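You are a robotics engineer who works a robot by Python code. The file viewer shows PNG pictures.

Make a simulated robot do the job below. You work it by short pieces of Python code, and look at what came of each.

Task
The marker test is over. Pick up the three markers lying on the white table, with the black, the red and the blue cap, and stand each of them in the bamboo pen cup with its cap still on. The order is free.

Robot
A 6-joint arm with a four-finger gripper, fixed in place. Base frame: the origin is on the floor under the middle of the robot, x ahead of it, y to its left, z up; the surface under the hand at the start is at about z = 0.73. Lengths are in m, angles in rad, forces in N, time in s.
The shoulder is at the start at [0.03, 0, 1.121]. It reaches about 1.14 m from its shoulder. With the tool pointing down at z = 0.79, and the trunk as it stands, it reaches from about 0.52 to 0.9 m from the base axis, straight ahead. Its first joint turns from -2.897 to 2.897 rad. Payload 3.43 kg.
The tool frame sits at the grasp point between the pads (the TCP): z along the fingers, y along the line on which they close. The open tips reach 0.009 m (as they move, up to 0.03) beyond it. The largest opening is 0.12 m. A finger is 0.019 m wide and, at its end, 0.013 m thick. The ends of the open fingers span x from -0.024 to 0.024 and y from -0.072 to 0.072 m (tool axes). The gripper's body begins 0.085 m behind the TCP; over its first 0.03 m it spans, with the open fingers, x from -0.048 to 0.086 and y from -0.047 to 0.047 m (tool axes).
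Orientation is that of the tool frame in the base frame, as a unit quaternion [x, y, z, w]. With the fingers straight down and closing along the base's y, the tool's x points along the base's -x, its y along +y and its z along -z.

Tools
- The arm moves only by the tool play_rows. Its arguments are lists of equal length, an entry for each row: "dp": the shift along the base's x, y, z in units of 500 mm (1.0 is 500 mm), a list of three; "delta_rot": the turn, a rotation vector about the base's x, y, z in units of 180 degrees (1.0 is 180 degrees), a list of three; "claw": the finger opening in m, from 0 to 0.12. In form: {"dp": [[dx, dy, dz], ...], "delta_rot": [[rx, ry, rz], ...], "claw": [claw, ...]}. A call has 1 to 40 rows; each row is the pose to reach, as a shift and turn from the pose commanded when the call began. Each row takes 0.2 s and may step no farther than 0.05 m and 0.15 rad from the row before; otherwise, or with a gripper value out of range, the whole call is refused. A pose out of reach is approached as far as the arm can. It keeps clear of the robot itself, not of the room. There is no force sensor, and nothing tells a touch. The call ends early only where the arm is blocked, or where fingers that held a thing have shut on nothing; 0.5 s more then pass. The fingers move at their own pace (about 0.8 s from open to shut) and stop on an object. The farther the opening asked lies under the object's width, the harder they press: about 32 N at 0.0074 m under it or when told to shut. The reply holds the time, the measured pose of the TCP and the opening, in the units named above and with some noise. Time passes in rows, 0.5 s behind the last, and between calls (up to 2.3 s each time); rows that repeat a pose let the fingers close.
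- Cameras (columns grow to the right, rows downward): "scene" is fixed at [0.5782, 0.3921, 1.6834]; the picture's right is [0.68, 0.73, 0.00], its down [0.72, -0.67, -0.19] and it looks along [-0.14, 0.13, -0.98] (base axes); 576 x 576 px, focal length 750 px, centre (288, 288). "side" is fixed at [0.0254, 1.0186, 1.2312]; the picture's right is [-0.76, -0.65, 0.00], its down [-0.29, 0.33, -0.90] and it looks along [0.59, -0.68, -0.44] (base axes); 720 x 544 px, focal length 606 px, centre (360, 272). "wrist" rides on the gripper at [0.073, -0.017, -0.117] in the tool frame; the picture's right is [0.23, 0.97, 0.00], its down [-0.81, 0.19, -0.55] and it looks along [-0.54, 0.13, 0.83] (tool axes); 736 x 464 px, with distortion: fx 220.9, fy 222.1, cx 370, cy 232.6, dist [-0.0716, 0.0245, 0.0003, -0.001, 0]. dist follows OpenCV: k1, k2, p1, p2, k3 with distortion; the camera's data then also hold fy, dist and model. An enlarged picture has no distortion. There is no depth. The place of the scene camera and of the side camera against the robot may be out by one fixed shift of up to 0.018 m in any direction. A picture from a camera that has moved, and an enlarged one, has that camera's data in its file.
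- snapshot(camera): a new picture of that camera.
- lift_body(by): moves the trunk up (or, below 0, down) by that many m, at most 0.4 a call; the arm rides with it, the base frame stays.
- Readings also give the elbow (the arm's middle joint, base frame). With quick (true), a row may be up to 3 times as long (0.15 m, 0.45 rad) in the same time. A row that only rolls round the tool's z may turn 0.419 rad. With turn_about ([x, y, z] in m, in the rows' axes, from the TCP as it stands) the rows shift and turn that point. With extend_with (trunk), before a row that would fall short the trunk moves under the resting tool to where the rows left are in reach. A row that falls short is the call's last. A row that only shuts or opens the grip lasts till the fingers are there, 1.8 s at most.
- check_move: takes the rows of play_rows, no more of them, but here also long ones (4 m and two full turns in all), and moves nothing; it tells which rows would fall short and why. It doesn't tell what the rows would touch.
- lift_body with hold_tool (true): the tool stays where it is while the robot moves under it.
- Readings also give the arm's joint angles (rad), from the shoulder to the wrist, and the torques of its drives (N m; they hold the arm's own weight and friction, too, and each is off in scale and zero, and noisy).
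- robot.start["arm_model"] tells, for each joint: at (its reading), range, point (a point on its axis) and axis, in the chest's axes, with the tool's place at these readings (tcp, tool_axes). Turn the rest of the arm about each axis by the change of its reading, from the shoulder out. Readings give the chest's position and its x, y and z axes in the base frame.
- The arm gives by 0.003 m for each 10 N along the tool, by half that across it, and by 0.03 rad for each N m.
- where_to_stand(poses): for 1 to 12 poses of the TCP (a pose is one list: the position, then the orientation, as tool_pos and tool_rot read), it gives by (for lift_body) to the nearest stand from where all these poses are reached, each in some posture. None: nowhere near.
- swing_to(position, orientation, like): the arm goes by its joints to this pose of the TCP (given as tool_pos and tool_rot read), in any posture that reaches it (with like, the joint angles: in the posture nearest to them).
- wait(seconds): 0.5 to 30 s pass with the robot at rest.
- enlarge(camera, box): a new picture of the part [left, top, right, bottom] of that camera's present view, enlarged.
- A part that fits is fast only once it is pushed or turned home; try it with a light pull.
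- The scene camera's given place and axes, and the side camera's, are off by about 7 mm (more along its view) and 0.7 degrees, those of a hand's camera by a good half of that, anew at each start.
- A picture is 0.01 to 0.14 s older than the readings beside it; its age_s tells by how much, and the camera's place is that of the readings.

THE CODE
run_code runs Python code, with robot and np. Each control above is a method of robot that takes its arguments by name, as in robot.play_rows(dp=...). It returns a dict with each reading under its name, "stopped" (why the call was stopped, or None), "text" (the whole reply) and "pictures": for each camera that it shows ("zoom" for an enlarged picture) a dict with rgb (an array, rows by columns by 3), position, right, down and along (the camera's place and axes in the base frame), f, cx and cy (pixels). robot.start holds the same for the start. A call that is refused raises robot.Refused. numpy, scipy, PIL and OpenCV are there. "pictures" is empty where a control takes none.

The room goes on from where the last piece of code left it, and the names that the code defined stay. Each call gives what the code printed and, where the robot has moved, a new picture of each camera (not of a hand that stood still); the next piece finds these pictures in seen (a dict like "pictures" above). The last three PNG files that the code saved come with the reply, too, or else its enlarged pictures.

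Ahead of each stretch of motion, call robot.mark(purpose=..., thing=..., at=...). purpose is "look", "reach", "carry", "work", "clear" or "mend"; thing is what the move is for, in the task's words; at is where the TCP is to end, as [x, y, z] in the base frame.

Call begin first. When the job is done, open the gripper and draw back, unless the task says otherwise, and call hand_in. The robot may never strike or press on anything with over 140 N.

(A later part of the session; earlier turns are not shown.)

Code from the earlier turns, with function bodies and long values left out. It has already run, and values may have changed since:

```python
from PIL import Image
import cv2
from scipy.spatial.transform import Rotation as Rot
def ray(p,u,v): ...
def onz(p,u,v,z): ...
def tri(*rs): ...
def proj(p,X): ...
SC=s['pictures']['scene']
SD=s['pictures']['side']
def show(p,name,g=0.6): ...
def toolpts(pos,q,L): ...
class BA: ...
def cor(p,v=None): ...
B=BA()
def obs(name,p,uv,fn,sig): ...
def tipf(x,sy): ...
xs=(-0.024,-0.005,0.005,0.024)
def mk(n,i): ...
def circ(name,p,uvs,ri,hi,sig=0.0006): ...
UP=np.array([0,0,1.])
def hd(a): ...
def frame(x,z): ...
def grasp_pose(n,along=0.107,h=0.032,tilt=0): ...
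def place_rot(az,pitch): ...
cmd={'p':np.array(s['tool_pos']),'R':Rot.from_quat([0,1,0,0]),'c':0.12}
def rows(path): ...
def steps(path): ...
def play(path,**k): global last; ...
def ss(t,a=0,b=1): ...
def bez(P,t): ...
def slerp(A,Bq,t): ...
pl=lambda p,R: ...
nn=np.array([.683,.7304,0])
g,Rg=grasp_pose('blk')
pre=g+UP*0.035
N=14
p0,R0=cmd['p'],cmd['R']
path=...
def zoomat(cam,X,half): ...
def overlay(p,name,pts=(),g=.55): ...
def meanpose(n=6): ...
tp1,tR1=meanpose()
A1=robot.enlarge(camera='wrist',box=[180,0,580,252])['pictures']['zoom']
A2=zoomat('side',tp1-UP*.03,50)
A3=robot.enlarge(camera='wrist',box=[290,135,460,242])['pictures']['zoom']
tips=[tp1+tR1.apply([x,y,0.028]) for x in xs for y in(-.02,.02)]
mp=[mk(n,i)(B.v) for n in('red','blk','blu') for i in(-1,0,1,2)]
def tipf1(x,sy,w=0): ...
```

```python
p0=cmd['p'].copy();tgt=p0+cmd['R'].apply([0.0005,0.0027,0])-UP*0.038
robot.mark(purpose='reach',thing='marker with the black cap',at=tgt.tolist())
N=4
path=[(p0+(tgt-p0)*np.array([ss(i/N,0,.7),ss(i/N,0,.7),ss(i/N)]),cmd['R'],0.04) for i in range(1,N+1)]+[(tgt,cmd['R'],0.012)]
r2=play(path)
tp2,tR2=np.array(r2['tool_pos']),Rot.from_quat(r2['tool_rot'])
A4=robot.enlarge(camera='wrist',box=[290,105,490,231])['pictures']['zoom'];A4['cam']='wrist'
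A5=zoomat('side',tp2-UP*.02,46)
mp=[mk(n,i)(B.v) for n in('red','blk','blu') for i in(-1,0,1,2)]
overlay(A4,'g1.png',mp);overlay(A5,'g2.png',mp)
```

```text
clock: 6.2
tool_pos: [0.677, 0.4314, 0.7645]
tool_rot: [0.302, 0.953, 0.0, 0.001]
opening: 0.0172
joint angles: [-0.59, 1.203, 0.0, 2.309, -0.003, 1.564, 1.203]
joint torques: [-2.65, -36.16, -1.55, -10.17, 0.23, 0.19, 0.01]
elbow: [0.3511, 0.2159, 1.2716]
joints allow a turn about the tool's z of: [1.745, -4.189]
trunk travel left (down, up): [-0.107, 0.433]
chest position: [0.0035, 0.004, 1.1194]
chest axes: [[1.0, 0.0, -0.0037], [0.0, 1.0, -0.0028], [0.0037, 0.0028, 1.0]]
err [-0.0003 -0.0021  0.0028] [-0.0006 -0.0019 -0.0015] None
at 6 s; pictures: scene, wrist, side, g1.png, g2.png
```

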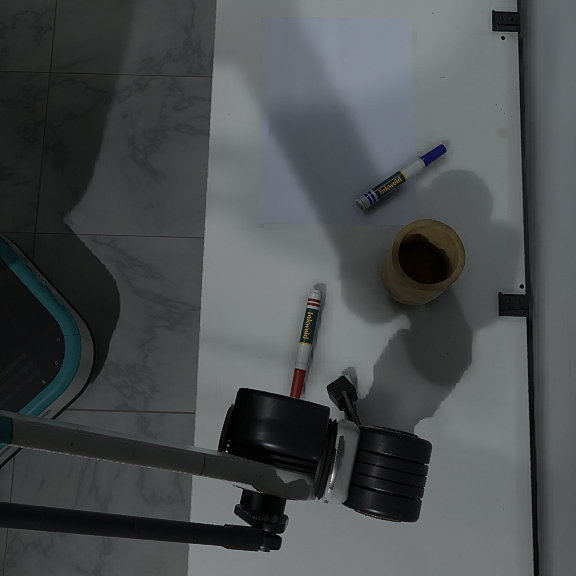

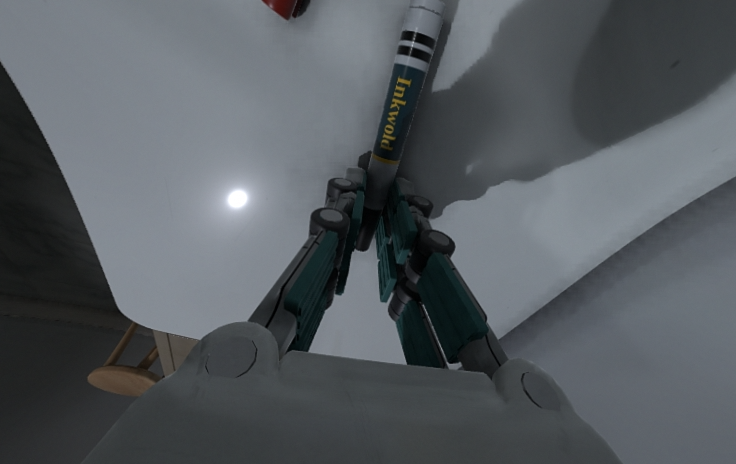

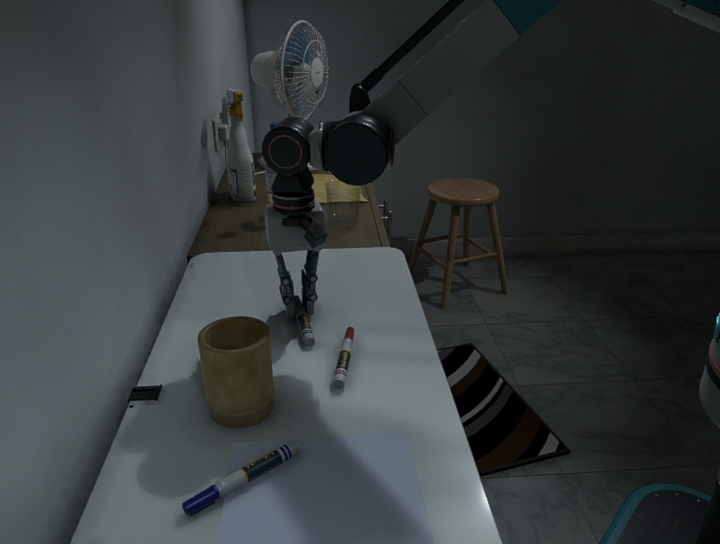

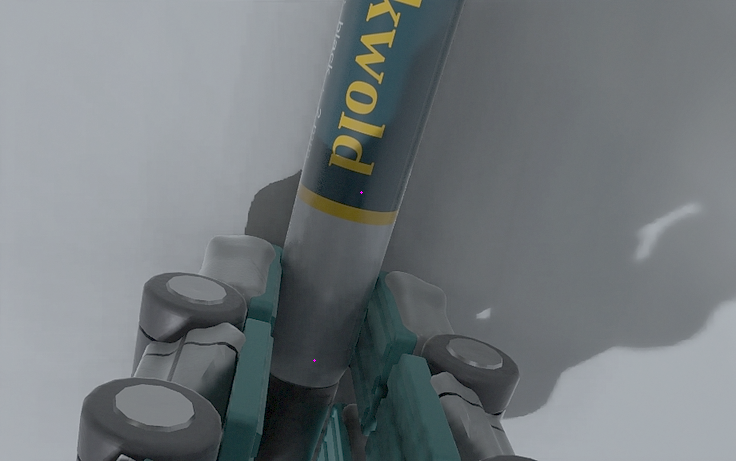

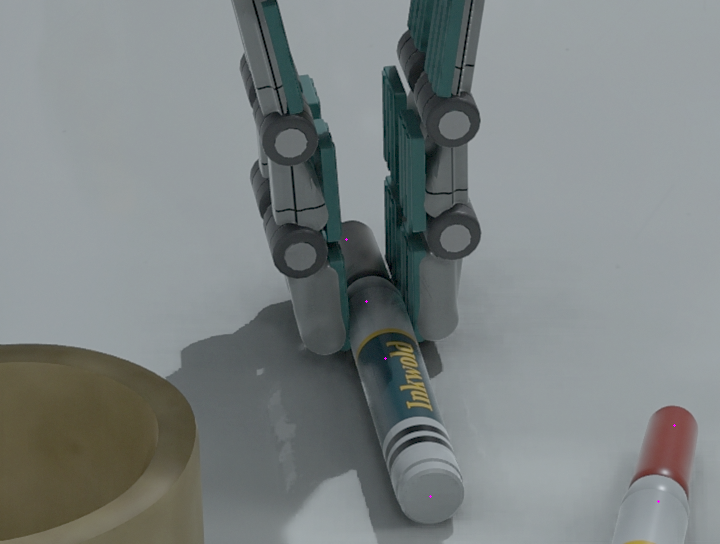

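```python
zt=B.v['zt'][0];cup=np.array([*B.v['cup'][:2],zt+B.v['cup'][2]])
def cupdist(X,top=0):
    r=np.linalg.norm(X[:,:2]-cup[:2],axis=1)-0.044;h=X[:,2]-cup[2]-top
    return np.where((r>0)&(h>0),np.hypot(r,h),np.maximum(r,h))
BODY=np.array([[x,y,z] for x in(-.05,0,.05) for y in(-.05,0,.05) for z in(-.085,-.12,-.16,-.24)]+[[x,y,z] for x in(.075,.105) for y in(-.045,.01) for z in(-.1,-.15)]+[[x,y,z] for x in(-.028,.028) for y in(-.035,0,.035) for z in(.03,0,-.04)])
def audit(path,tail=None,top=0):
    for i,(p,R,c) in enumerate(path):
        X=p+R.apply(BODY);o=f'{i} p{p} hand: cup {cupdist(X,top).min():.3f} table {X[:,2].min()-zt:.3f} wall {0.99-(X@nn).max():.3f}'
        if tail is not None:
            M=p+R.apply([np.array(tail)-[k,0,0] for k in np.linspace(0,.139,10)]);o+=f' | marker cup {cupdist(M,top).min():.3f} table {M[:,2].min()-zt:.3f}'
        print(o)
    print(steps(path),robot.check_move(**rows(path))['text'])
tail=tR2.inv().apply(mk('blk',-1)(B.v)-tp2);tail[1]=0;print(tail)
az=np.radians(10);Rp=place_rot(az,np.radians(12))
above=cup+hd(az)*0.002+UP*0.018-Rp.apply(tail)
p0,R0=cmd['p'],cmd['R'];N=20
def trap(t,a=0,b=1,r=.25):
    t=np.clip((t-a)/(b-a),0,1);v=1/(1-r)
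    return v*t*t/(2*r) if t<r else (1-v*(1-t)**2/(2*r) if t>1-r else v*(t-r/2))
path=[(bez([p0,p0+UP*.14,above+UP*.03+(p0-above)*[.3,.3,0],above],trap(i/N)),slerp(R0,Rp,trap(i/N,.1,.97)),0.012) for i in range(1,N+1)]
audit(path,tail)
```

```text
[0.108  0.     0.0252]
0 p[0.6773 0.4335 0.7645] hand: cup 0.113 table 0.004 wall 0.154 | marker cup 0.114 table 0.009
1 p[0.6771 0.4338 0.7728] hand: cup 0.114 table 0.012 wall 0.154 | marker cup 0.114 table 0.017
2 p[0.6764 0.4351 0.7864] hand: cup 0.117 table 0.025 wall 0.154 | marker cup 0.113 table 0.030
3 p[0.6745 0.4384 0.8049] hand: cup 0.120 table 0.043 wall 0.154 | marker cup 0.111 table 0.044
4 p[0.6707 0.445  0.8277] hand: cup 0.123 table 0.063 wall 0.153 | marker cup 0.107 table 0.061
5 p[0.6649 0.4552 0.8516] hand: cup 0.126 table 0.084 wall 0.153 | marker cup 0.100 table 0.077
6 p[0.6576 0.4679 0.8738] hand: cup 0.127 table 0.104 wall 0.153 | marker cup 0.092 table 0.089
7 p[0.6491 0.4828 0.8942] hand: cup 0.116 table 0.122 wall 0.147 | marker cup 0.082 table 0.100
8 p[0.6396 0.4994 0.9126] hand: cup 0.104 table 0.138 wall 0.139 | marker cup 0.071 table 0.109
9 p[0.6293 0.5173 0.9289] hand: cup 0.095 table 0.153 wall 0.132 | marker cup 0.059 table 0.117
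10 p[0.6186 0.536  0.9429] hand: cup 0.089 table 0.167 wall 0.125 | marker cup 0.047 table 0.124
11 p[0.6076 0.5552 0.9545] hand: cup 0.088 table 0.179 wall 0.117 | marker cup 0.036 table 0.129
12 p[0.5966 0.5744 0.9636] hand: cup 0.090 table 0.189 wall 0.111 | marker cup 0.028 table 0.132
13 p[0.5858 0.5932 0.9699] hand: cup 0.094 table 0.196 wall 0.105 | marker cup 0.025 table 0.134
14 p[0.5756 0.6111 0.9734] hand: cup 0.096 table 0.186 wall 0.099 | marker cup 0.025 table 0.135
15 p[0.5669 0.6262 0.9739] hand: cup 0.098 table 0.176 wall 0.095 | marker cup 0.024 table 0.133
16 p[0.5607 0.6371 0.9726] hand: cup 0.096 table 0.167 wall 0.092 | marker cup 0.022 table 0.131
17 p[0.5566 0.6443 0.9707] hand: cup 0.092 table 0.161 wall 0.090 | marker cup 0.020 table 0.129
18 p[0.5542 0.6483 0.9692] hand: cup 0.090 table 0.157 wall 0.089 | marker cup 0.019 table 0.128
19 p[0.5535 0.6496 0.9686] hand: cup 0.090 table 0.156 wall 0.088 | marker cup 0.018 table 0.127
(np.float64(0.026630815251093783), 0.11803740342003945) every row is in reach
at 6 s; pictures: scene, wrist, side
```

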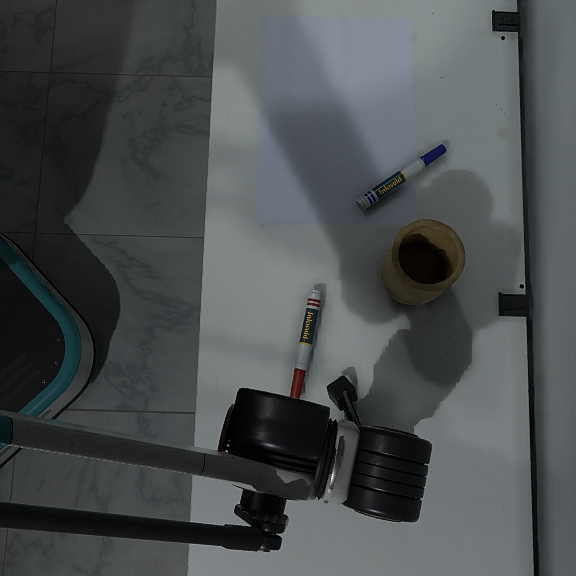

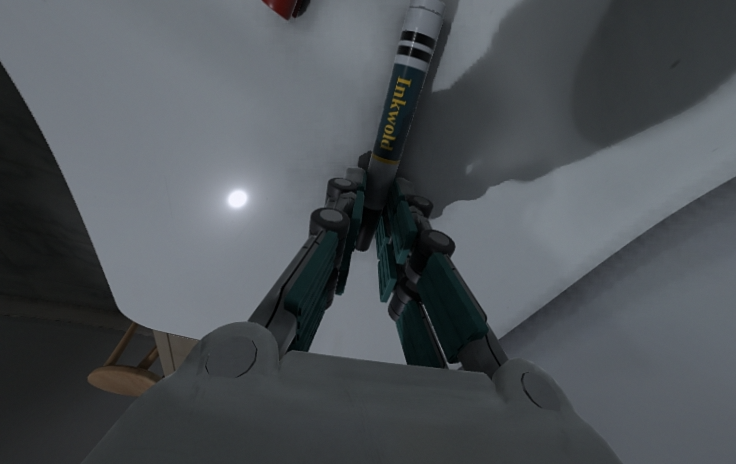

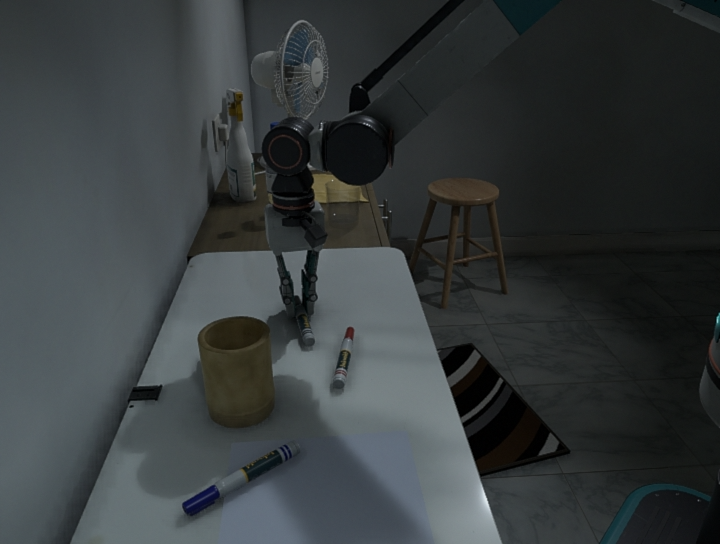

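```python
robot.mark(purpose='carry',thing='marker with the black cap',at=[above[0],above[1],cup[2]+0.033])
r3=play(path)
def look(r,tail,extra=()):
    global tp,tR,Z1,Z2,Z3
    tp,tR=np.array(r['tool_pos']),Rot.from_quat(r['tool_rot'])
    ring=[cup+B.v['cup'][4]*hd(a) for a in np.linspace(0,2*np.pi,24,endpoint=False)]
    pts=ring+list(extra)+([tp+tR.apply(tail-[k,0,0]) for k in(0,.0705,.1026,.1393)] if tail is not None else [])
    c=cup+UP*min(0.06,(tp[2]-cup[2])/2)
    Z1=zoomat('scene',c,60);Z2=zoomat('side',c,80)
    Z3=robot.enlarge(camera='wrist',box=[210,0,610,252])['pictures']['zoom'];Z3['cam']='wrist'
    for z,n in((Z1,'g1.png'),(Z2,'g2.png'),(Z3,'g3.png')): overlay(z,n,pts,.5)
look(r3,tail)
```

```text
clock: 10.7
tool_pos: [0.5526, 0.6484, 0.9718]
tool_rot: [-0.068, 0.774, 0.055, 0.627]
opening: 0.0172
joint angles: [-1.127, 1.007, 0.0, 2.545, -1.318, 0.967, 1.428]
joint torques: [-2.55, -31.88, -1.76, -9.72, -1.57, -0.29, -0.06]
elbow: [0.1816, 0.3214, 1.3401]
joints allow a turn about the tool's z of: [1.571, -4.363]
trunk travel left (down, up): [-0.107, 0.433]
chest position: [0.001, 0.0039, 1.1205]
chest axes: [[1.0, 0.0, -0.0021], [0.0, 1.0, -0.0038], [0.0021, 0.0038, 1.0]]
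err [-0.0009 -0.0012  0.0032] [-0.0001 -0.0004  0.0006] None
at 11 s; pictures: scene, wrist, side, g1.png, g2.png, g3.png
```

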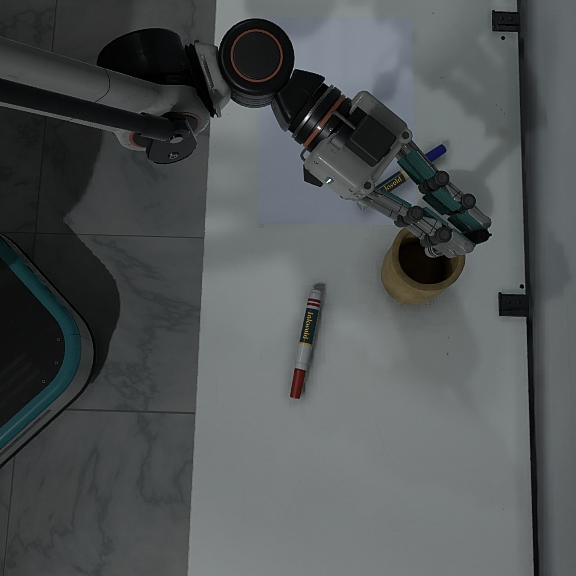

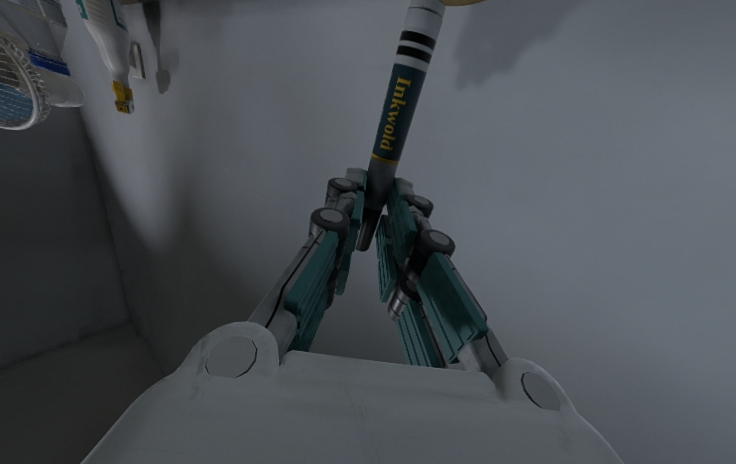

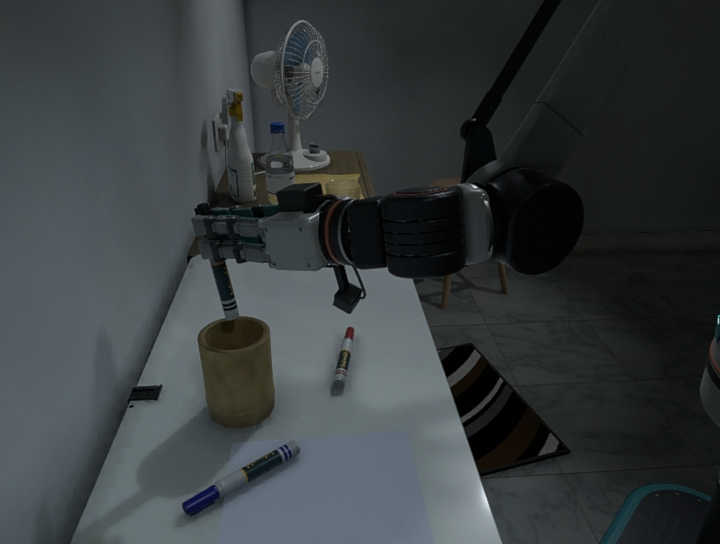

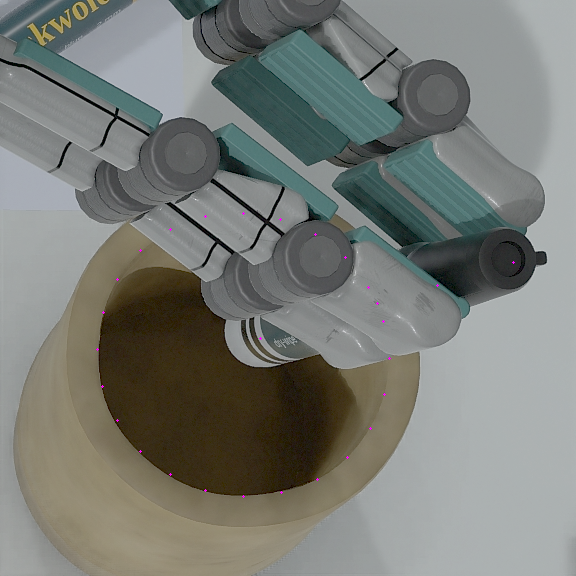

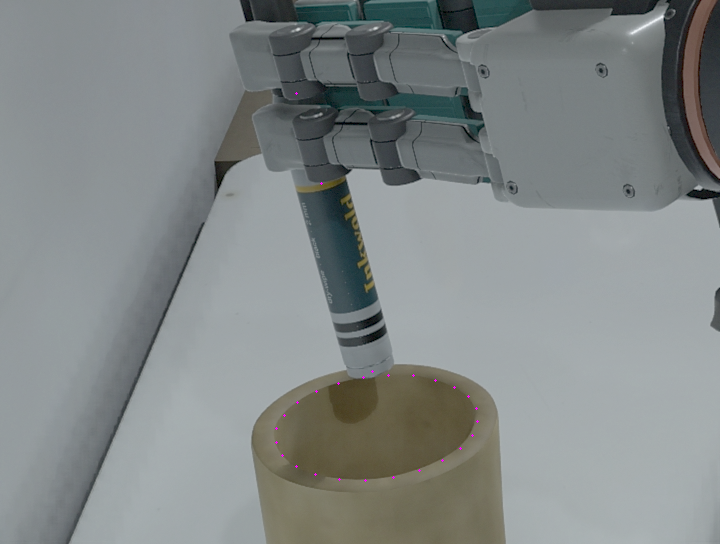

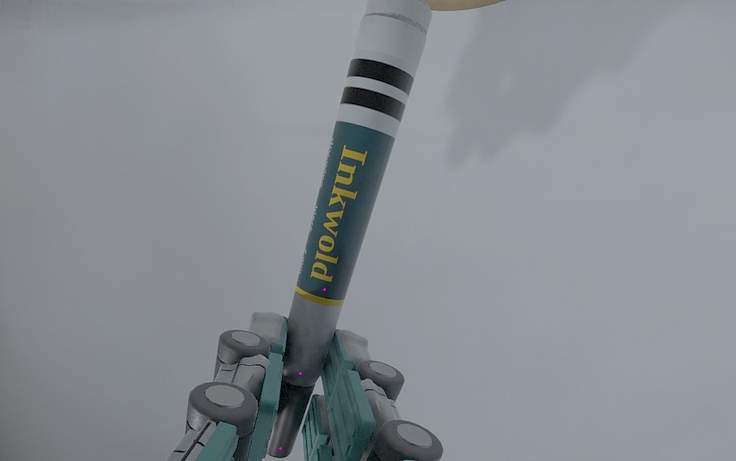

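```python
p0=cmd['p'].copy();tgt=p0+[0.001,0.001,-0.0995];N=7
path=[(p0+(tgt-p0)*ss(i/N),cmd['R'],0.012) for i in range(1,N+1)]
r4=play(path);look(r4,tail)
```

```text
clock: 12.5
tool_pos: [0.5531, 0.6499, 0.8723]
tool_rot: [-0.069, 0.774, 0.056, 0.627]
opening: 0.0172
joint angles: [-1.127, 1.215, 0.0, 2.656, -1.318, 0.965, 1.428]
joint torques: [-3.13, -33.19, -1.57, -7.58, -1.49, -0.21, -0.02]
elbow: [0.1947, 0.3516, 1.2682]
joints allow a turn about the tool's z of: [1.571, -4.363]
trunk travel left (down, up): [-0.107, 0.433]
chest position: [0.0011, 0.004, 1.1205]
chest axes: [[1.0, 0.0, -0.0022], [0.0, 1.0, -0.0039], [0.0022, 0.0039, 1.0]]
err [-0.0014 -0.0007  0.0032] [ 0.0002 -0.0003  0.0034] None
at 13 s; pictures: scene, wrist, side, g1.png, g2.png, g3.png
```

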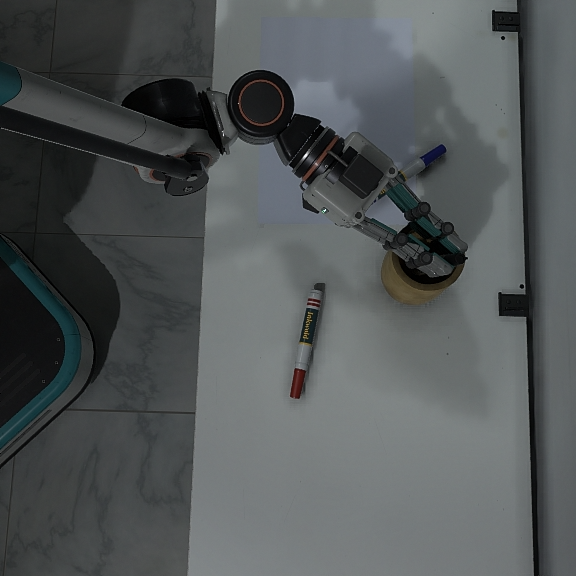

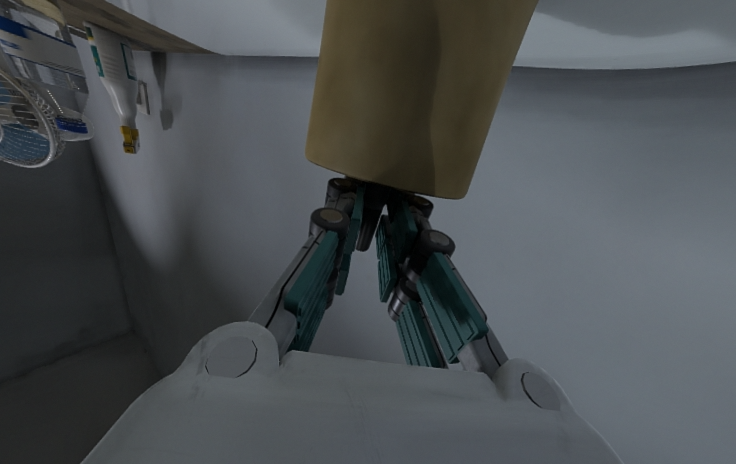

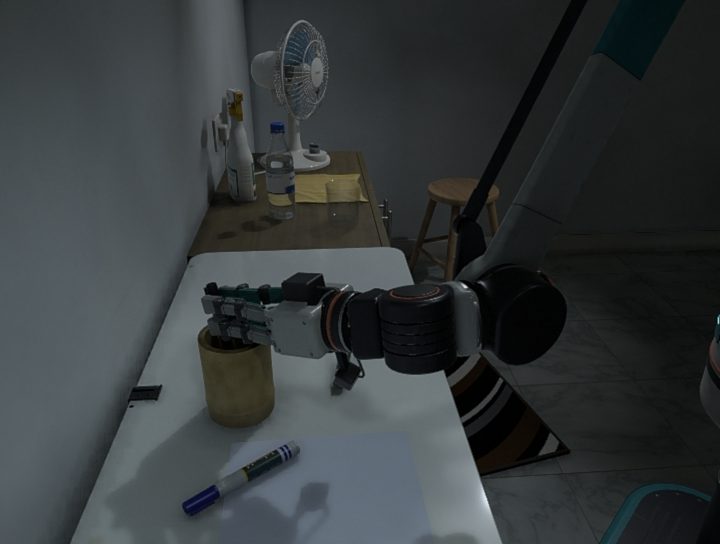

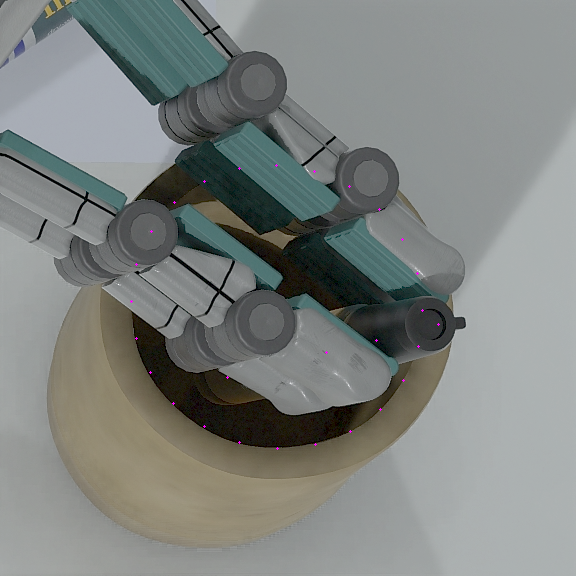

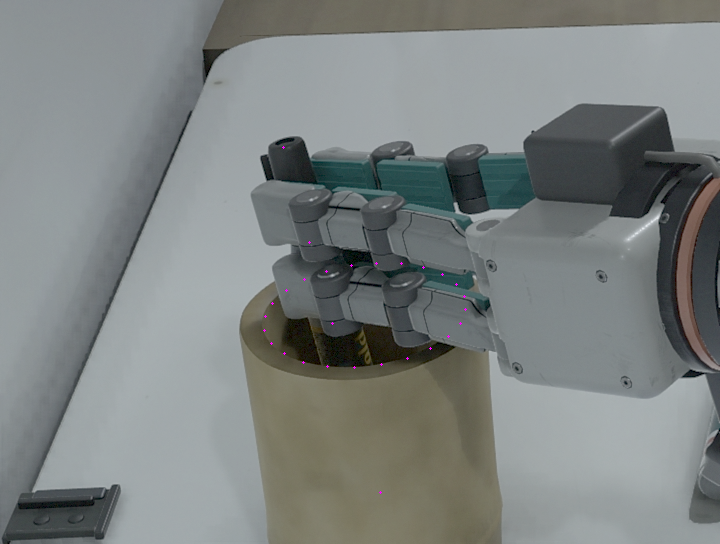

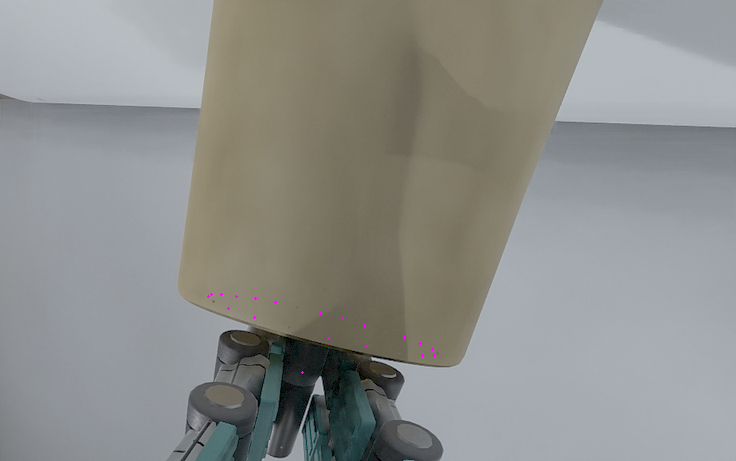

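```python
def release(az,back=0.03,up=0.04,N=5,side=np.zeros(3),c=0.04,c0=0.026):
    p0=cmd['p'].copy();tgt=p0-hd(az)*back+UP*up+side
    return tgt,[(p0,cmd['R'],c0)]+[(bez([p0,p0-hd(az)*back*.7+UP*up*.3,tgt],ss(i/N)),cmd['R'],c0+(c-c0)*ss(i/N,.3,1)) for i in range(1,N+1)]
tgt,path=release(az)
robot.mark(purpose='clear',thing='marker with the black cap',at=tgt.tolist())
r5=play(path);look(r5,None)
```

```text
clock: 14.5
tool_pos: [0.5238, 0.6431, 0.9121]
tool_rot: [-0.067, 0.774, 0.056, 0.627]
opening: 0.0404
joint angles: [-1.164, 1.11, 0.0, 2.656, -1.325, 1.0, 1.442]
joint torques: [-2.73, -32.38, -2.23, -7.64, -1.78, -0.18, -0.05]
elbow: [0.1763, 0.3435, 1.3047]
joints allow a turn about the tool's z of: [1.571, -4.363]
trunk travel left (down, up): [-0.107, 0.433]
chest position: [0.0008, 0.0039, 1.1205]
chest axes: [[1.0, -0.0001, -0.0019], [0.0, 1.0, -0.0038], [0.0019, 0.0038, 1.0]]
err [-0.0011 -0.0023  0.003 ] [ 0.0027 -0.0001  0.0003] None
at 15 s; pictures: scene, wrist, side, g1.png, g2.png, g3.png
```

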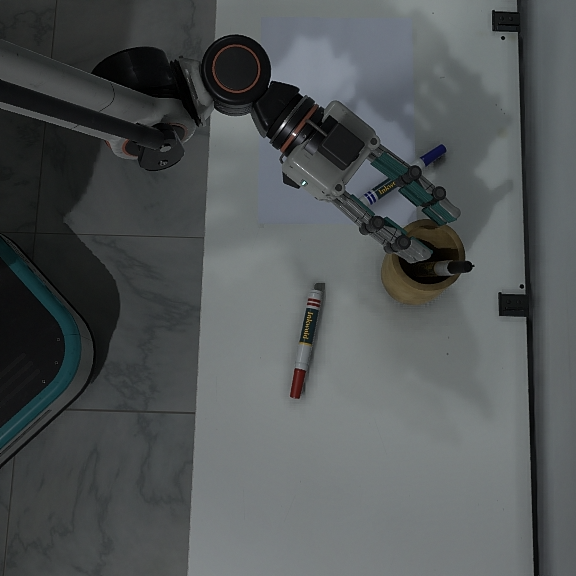

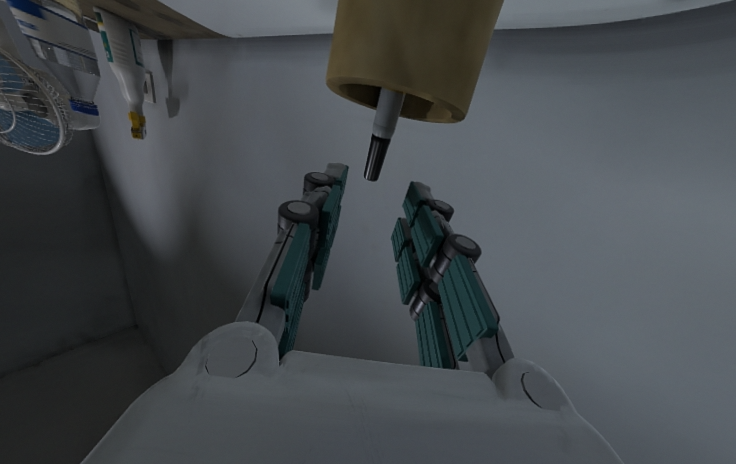

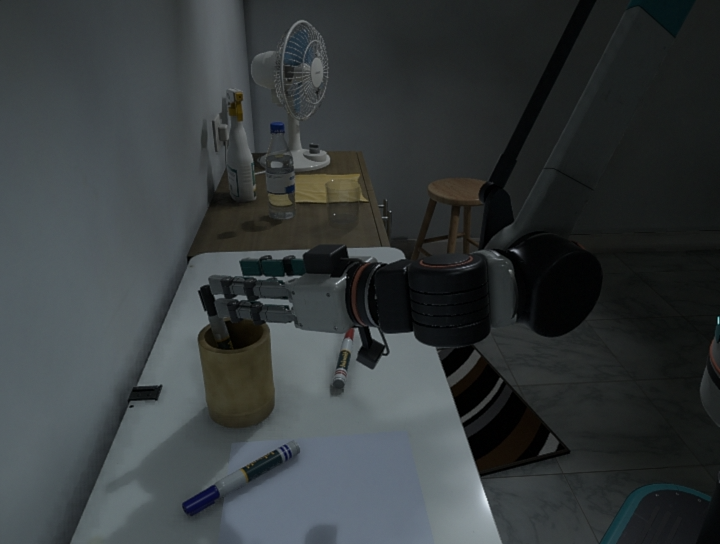

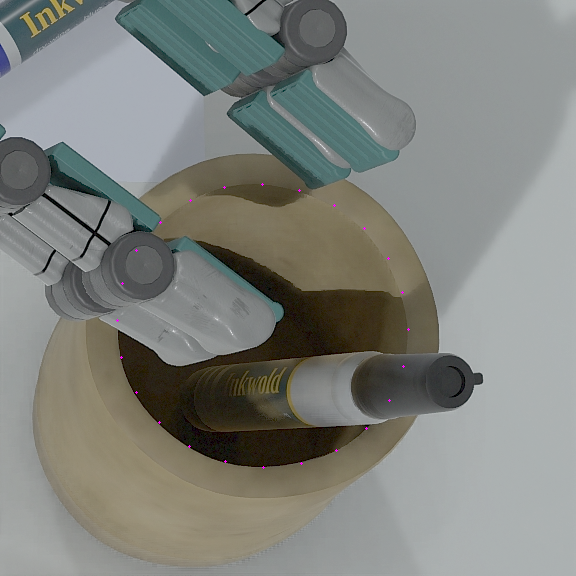

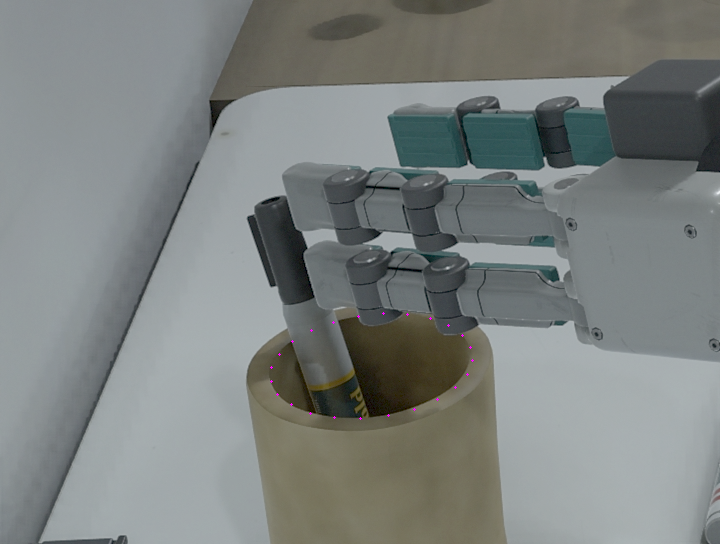

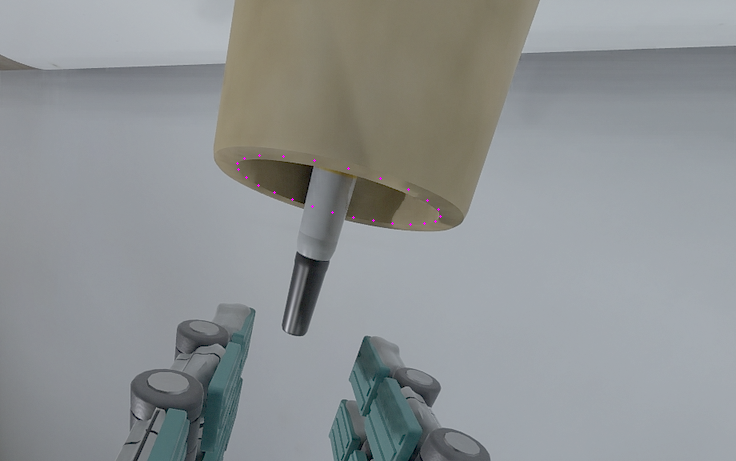

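```python
T=lambda *a:tri(*[ray(cor(p),u,v) for p,u,v in a])
top=T((Z1,453,382),(Z2,270,202),(Z3,294,332));jn=T((Z1,381,387),(Z2,301,294),(Z3,313,256));yr=T((Z1,318,392),(Z2,331,373))
print(top,jn,yr)
d=yr[0]-top[0];print(np.linalg.norm(d));d/=np.linalg.norm(d);blk_top=top[0];blk_bot=top[0]+0.1393*d
print('top',blk_top-cup,'bottom',blk_bot-cup,'lean',np.degrees(np.arccos(-d[2])),proj(cor(Z1),blk_bot))
off=np.array([-0.0005,-0.0017,0.0028])
g,Rg=grasp_pose('red',along=0.108,h=0.033);pre=g-off+UP*0.03
p0,R0=cmd['p'],cmd['R'];N=19
path=[(bez([p0,p0+[-.03,-.06,0.02],pre+[-.01,.02,.10],pre],trap(i/N)),slerp(R0,Rg,trap(i/N,0,.95)),0.04) for i in range(1,N+1)]
audit(path)
```

```text
(array([0.5946, 0.6559, 0.8931]), [0.0005, 0.0006, 0.0006]) (array([0.5845, 0.6542, 0.8584]), [0.0006, 0.0006, 0.0002]) (array([0.5749, 0.6518, 0.8279]), [0.0007, 0.0007])
0.0681768497108712
top [0.0409 0.0063 0.0534] bottom [ 0.0007 -0.0023 -0.0798] lean 17.12246634125557 [[201.6691 402.1781]]
0 p[0.5243 0.6441 0.9095] hand: cup 0.036 table 0.098 wall 0.112
1 p[0.5225 0.64   0.9107] hand: cup 0.036 table 0.102 wall 0.116
2 p[0.5199 0.6328 0.9123] hand: cup 0.035 table 0.109 wall 0.123
3 p[0.5172 0.6223 0.9137] hand: cup 0.037 table 0.118 wall 0.132
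4 p[0.5151 0.608  0.9142] hand: cup 0.036 table 0.130 wall 0.143
5 p[0.5144 0.5921 0.9129] hand: cup 0.037 table 0.138 wall 0.155
6 p[0.5151 0.5759 0.91  ] hand: cup 0.037 table 0.133 wall 0.167
7 p[0.5169 0.5594 0.9053] hand: cup 0.034 table 0.128 wall 0.179
8 p[0.5196 0.5431 0.8988] hand: cup 0.036 table 0.121 wall 0.191
9 p[0.523  0.5273 0.8905] hand: cup 0.043 table 0.113 wall 0.202
10 p[0.5269 0.5122 0.8805] hand: cup 0.054 table 0.105 wall 0.213
11 p[0.5311 0.4981 0.8687] hand: cup 0.066 table 0.095 wall 0.223
12 p[0.5353 0.4854 0.8551] hand: cup 0.078 table 0.084 wall 0.230
13 p[0.5394 0.4742 0.8397] hand: cup 0.087 table 0.072 wall 0.228
14 p[0.5428 0.4655 0.8235] hand: cup 0.095 table 0.059 wall 0.227
15 p[0.5452 0.46   0.8098] hand: cup 0.092 table 0.047 wall 0.225
16 p[0.5466 0.4569 0.7994] hand: cup 0.090 table 0.038 wall 0.225
17 p[0.5473 0.4553 0.7929] hand: cup 0.089 table 0.032 wall 0.225
18 p[0.5476 0.4549 0.7907] hand: cup 0.089 table 0.030 wall 0.225
(np.float64(0.019426625786544274), 0.1262768668333348) every row is in reach
at 15 s; pictures: scene, wrist, side
```

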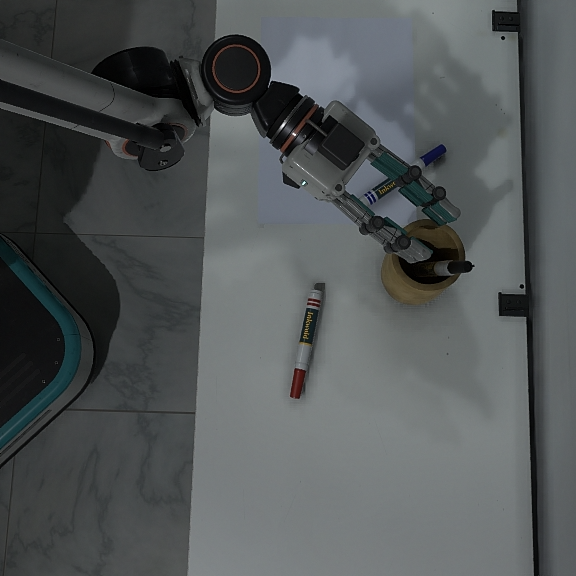

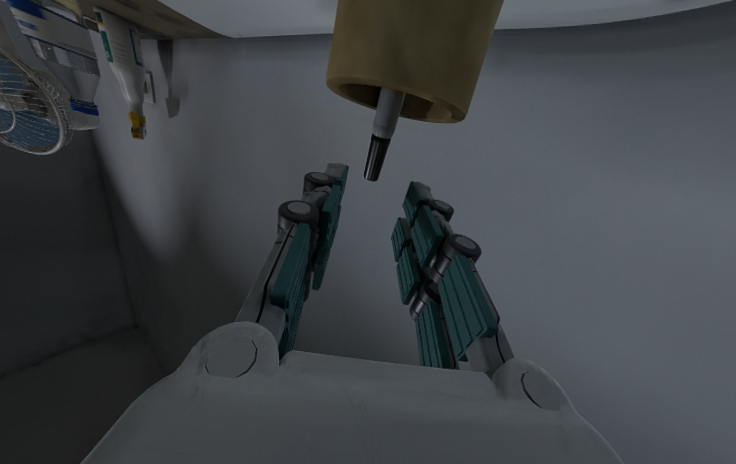

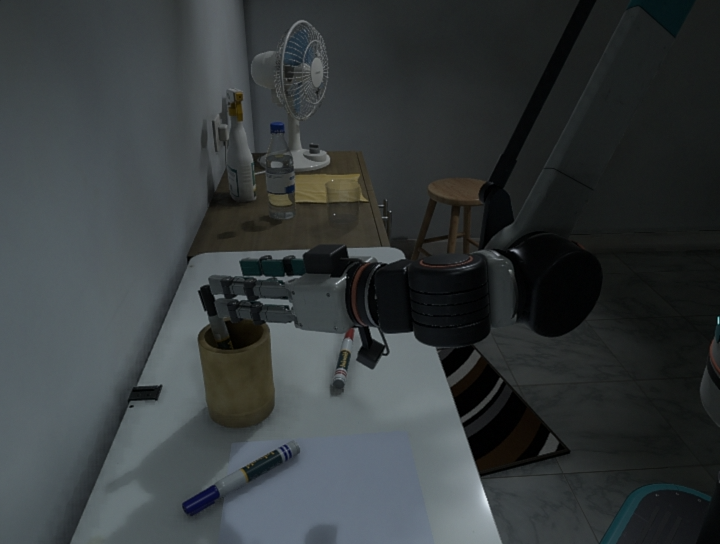

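```python
g,Rg=grasp_pose('red',along=0.108,h=0.0335);gc=g-off
p0,R0=cmd['p'],cmd['R'];N=22
path=[(bez([p0,p0+[-.03,-.06,0.02],gc+[-.005,.01,.16],gc+UP*.06,gc],trap(i/N,r=.3)),slerp(R0,Rg,trap(i/N,0,.82)),0.04) for i in range(1,N+1)]+[(gc,Rg,0.012)]
X=[p+R.apply(BODY) for p,R,c in path]
print(steps(path),min(cupdist(x).min() for x in X),np.round([x[:,2].min()-zt for x in X],3),[(p-gc).round(3) for p,R,c in path[-7:]])
assert min(cupdist(x).min() for x in X)>0.025 and steps(path)[1]<0.15
robot.mark(purpose='reach',thing='marker with the red cap',at=g.tolist())
r6=play(path)
def gripcheck(r,n):
    global tail
    tp,tR=np.array(r['tool_pos']),Rot.from_quat(r['tool_rot'])
    a=robot.enlarge(camera='wrist',box=[210,0,610,252])['pictures']['zoom'];a['cam']='wrist'
    b=zoomat('side',tp-UP*.02,55)
    mp=[mk(n,i)(B.v) for i in(-1,0,1,2)]
    overlay(a,'g1.png',mp);overlay(b,'g2.png',mp)
    tail=tR.inv().apply(mk(n,-1)(B.v)-tp);print('tail in tool',tail)
gripcheck(r6,'red')
```

```text
(np.float64(0.02039520038652541), 0.12634686509654613) 0.03530846613803501 [0.098 0.102 0.109 0.119 0.132 0.141 0.139 0.135 0.129 0.121 0.112 0.101
 0.089 0.076 0.061 0.046 0.032 0.021 0.012 0.006 0.002 0.001 0.001] [array([-0.001,  0.002,  0.032]), array([-0.   ,  0.001,  0.02 ]), array([-0.   ,  0.   ,  0.011]), array([-0.   ,  0.   ,  0.005]), array([-0.   ,  0.   ,  0.001]), array([0., 0., 0.]), array([0., 0., 0.])]
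clock: 20.1
tool_pos: [0.547, 0.4542, 0.7637]
tool_rot: [0.459, 0.888, 0.0, 0.001]
opening: 0.0176
joint angles: [-0.721, 1.058, 0.0, 2.527, 0.0, 1.567, 1.676]
joint torques: [-3.32, -31.76, -2.39, -8.18, 0.27, 0.15, -0.09]
elbow: [0.3003, 0.2388, 1.3269]
joints allow a turn about the tool's z of: [1.222, -4.538]
trunk travel left (down, up): [-0.107, 0.433]
chest position: [0.0037, 0.0044, 1.1206]
chest axes: [[1.0, 0.0, -0.0031], [0.0, 1.0, -0.003], [0.0031, 0.003, 1.0]]
err [-0.0006 -0.0007  0.0025] [-0.0009 -0.0018  0.0011] None
tail in tool [ 0.1072 -0.0005  0.0244]
at 20 s; pictures: scene, wrist, side, g1.png, g2.png
```

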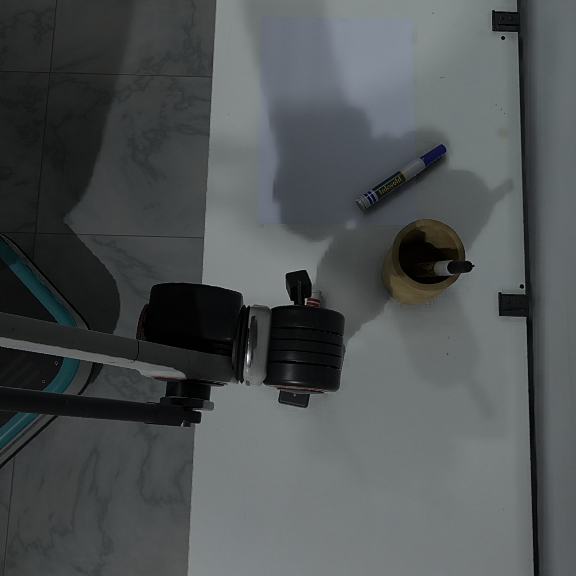

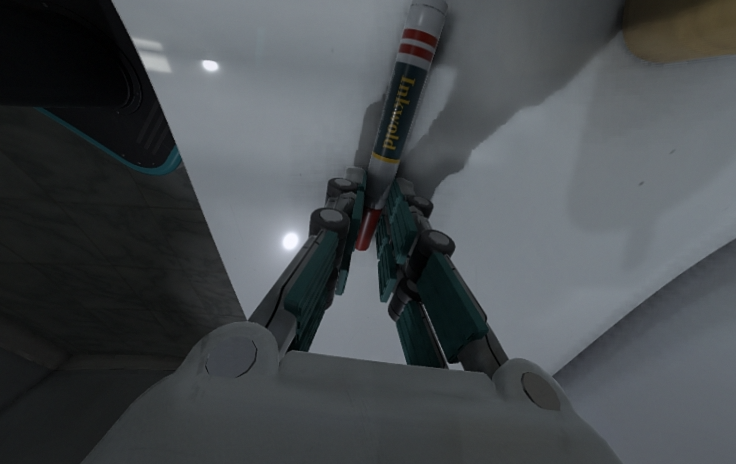

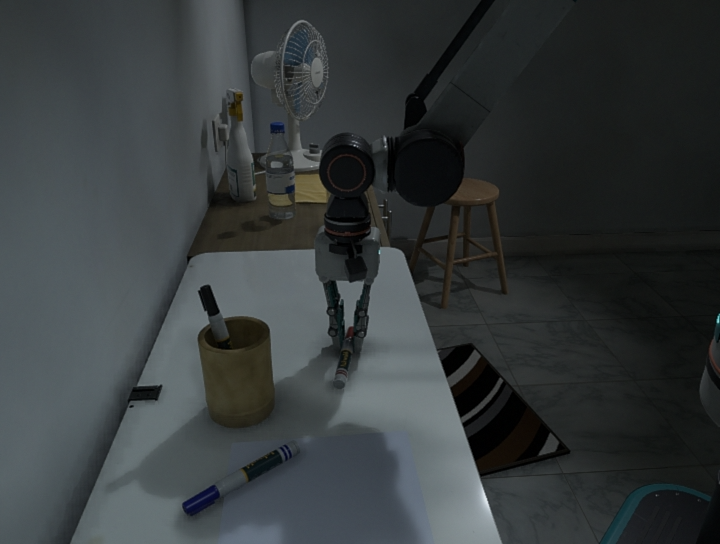

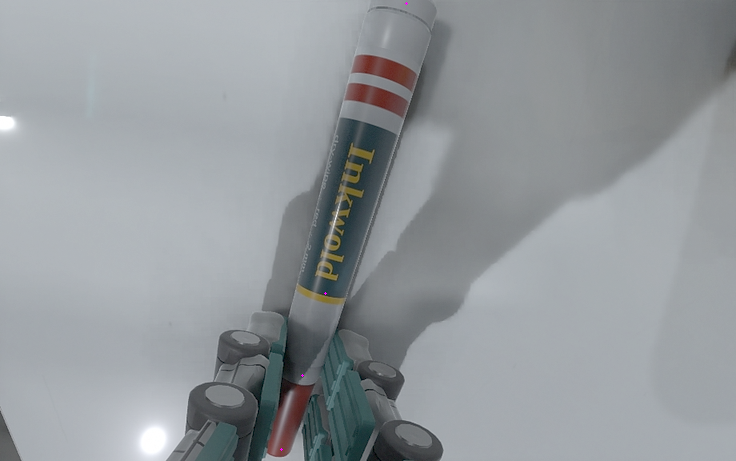

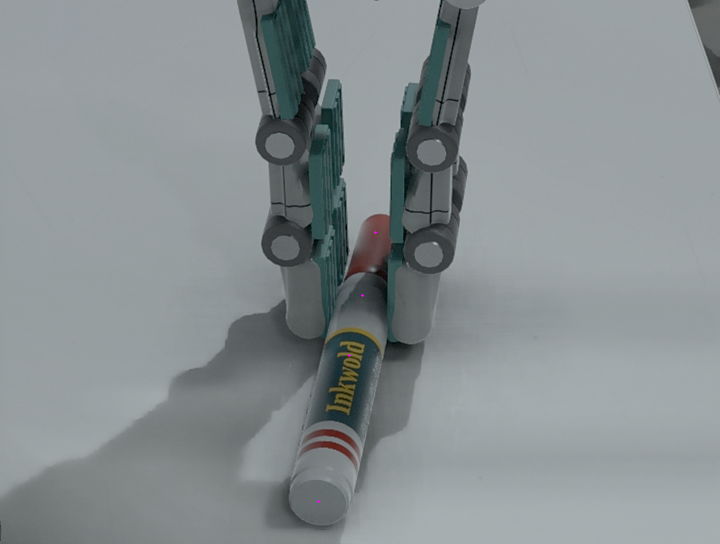

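```python
tail[1]=0
az=0.;Rp=place_rot(az,np.radians(11.5));bot=np.array([-0.0135,-0.0155,0])
off=np.array([-0.001,-0.001,0.003])
above=cup+bot+UP*0.016-Rp.apply(tail)-off
p0,R0=cmd['p'],cmd['R'];N=20
path=[(bez([p0,p0+UP*.15,above+UP*.03+(p0-above)*[.35,.35,0],above],trap(i/N)),slerp(R0,Rp,trap(i/N,.1,.97)),0.012) for i in range(1,N+1)]
def segd(X,a,b):
    d=b-a;t=np.clip((X-a)@d/(d@d),0,1);return np.linalg.norm(X-a-t[:,None]*d,axis=1)
def clear(path,others):
    H=np.concatenate([p+off+R.apply(BODY) for p,R,c in path]);M=np.concatenate([p+off+R.apply([tail-[k,0,0] for k in np.linspace(0,.139,10)]) for p,R,c in path])
    o=[cupdist(H).min(),cupdist(M).min()]+[segd(np.r_[H,M],*sg).min() for sg in others];print(np.round(o,3),steps(path));return min(o)
assert clear(path,[(blk_bot,blk_top)])>0.014
ck=robot.check_move(**rows(path))['text'];print(ck);assert 'every row' in ck
robot.mark(purpose='carry',thing='marker with the red cap',at=[above[0],above[1],cup[2]+0.033])
r7=play(path);look(r7,tail,[blk_top])
print('tail rel cup',tp+tR.apply(tail)-cup)
```

```text
[0.075 0.016 0.045] (np.float64(0.025457156785199612), 0.12451112154945272)
every row is in reach
clock: 24.4
tool_pos: [0.5376, 0.634, 0.9654]
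tool_rot: [0.0, 0.774, -0.001, 0.633]
opening: 0.0172
joint angles: [-1.169, 1.049, 0.0, 2.517, -1.358, 1.178, 1.491]
joint torques: [-2.9, -32.73, -1.85, -9.25, -1.79, -0.15, -0.06]
elbow: [0.1697, 0.3329, 1.3287]
joints allow a turn about the tool's z of: [1.396, -4.363]
trunk travel left (down, up): [-0.107, 0.433]
chest position: [0.0019, 0.0041, 1.1205]
chest axes: [[1.0, 0.0, -0.002], [0.0, 1.0, -0.004], [0.002, 0.004, 1.0]]
err [-0.001  -0.0012  0.0028] [-0.0015 -0.001  -0.0013] None
tail rel cup [-0.0134 -0.0159  0.0158]
at 24 s; pictures: scene, wrist, side, g1.png, g2.png, g3.png
```

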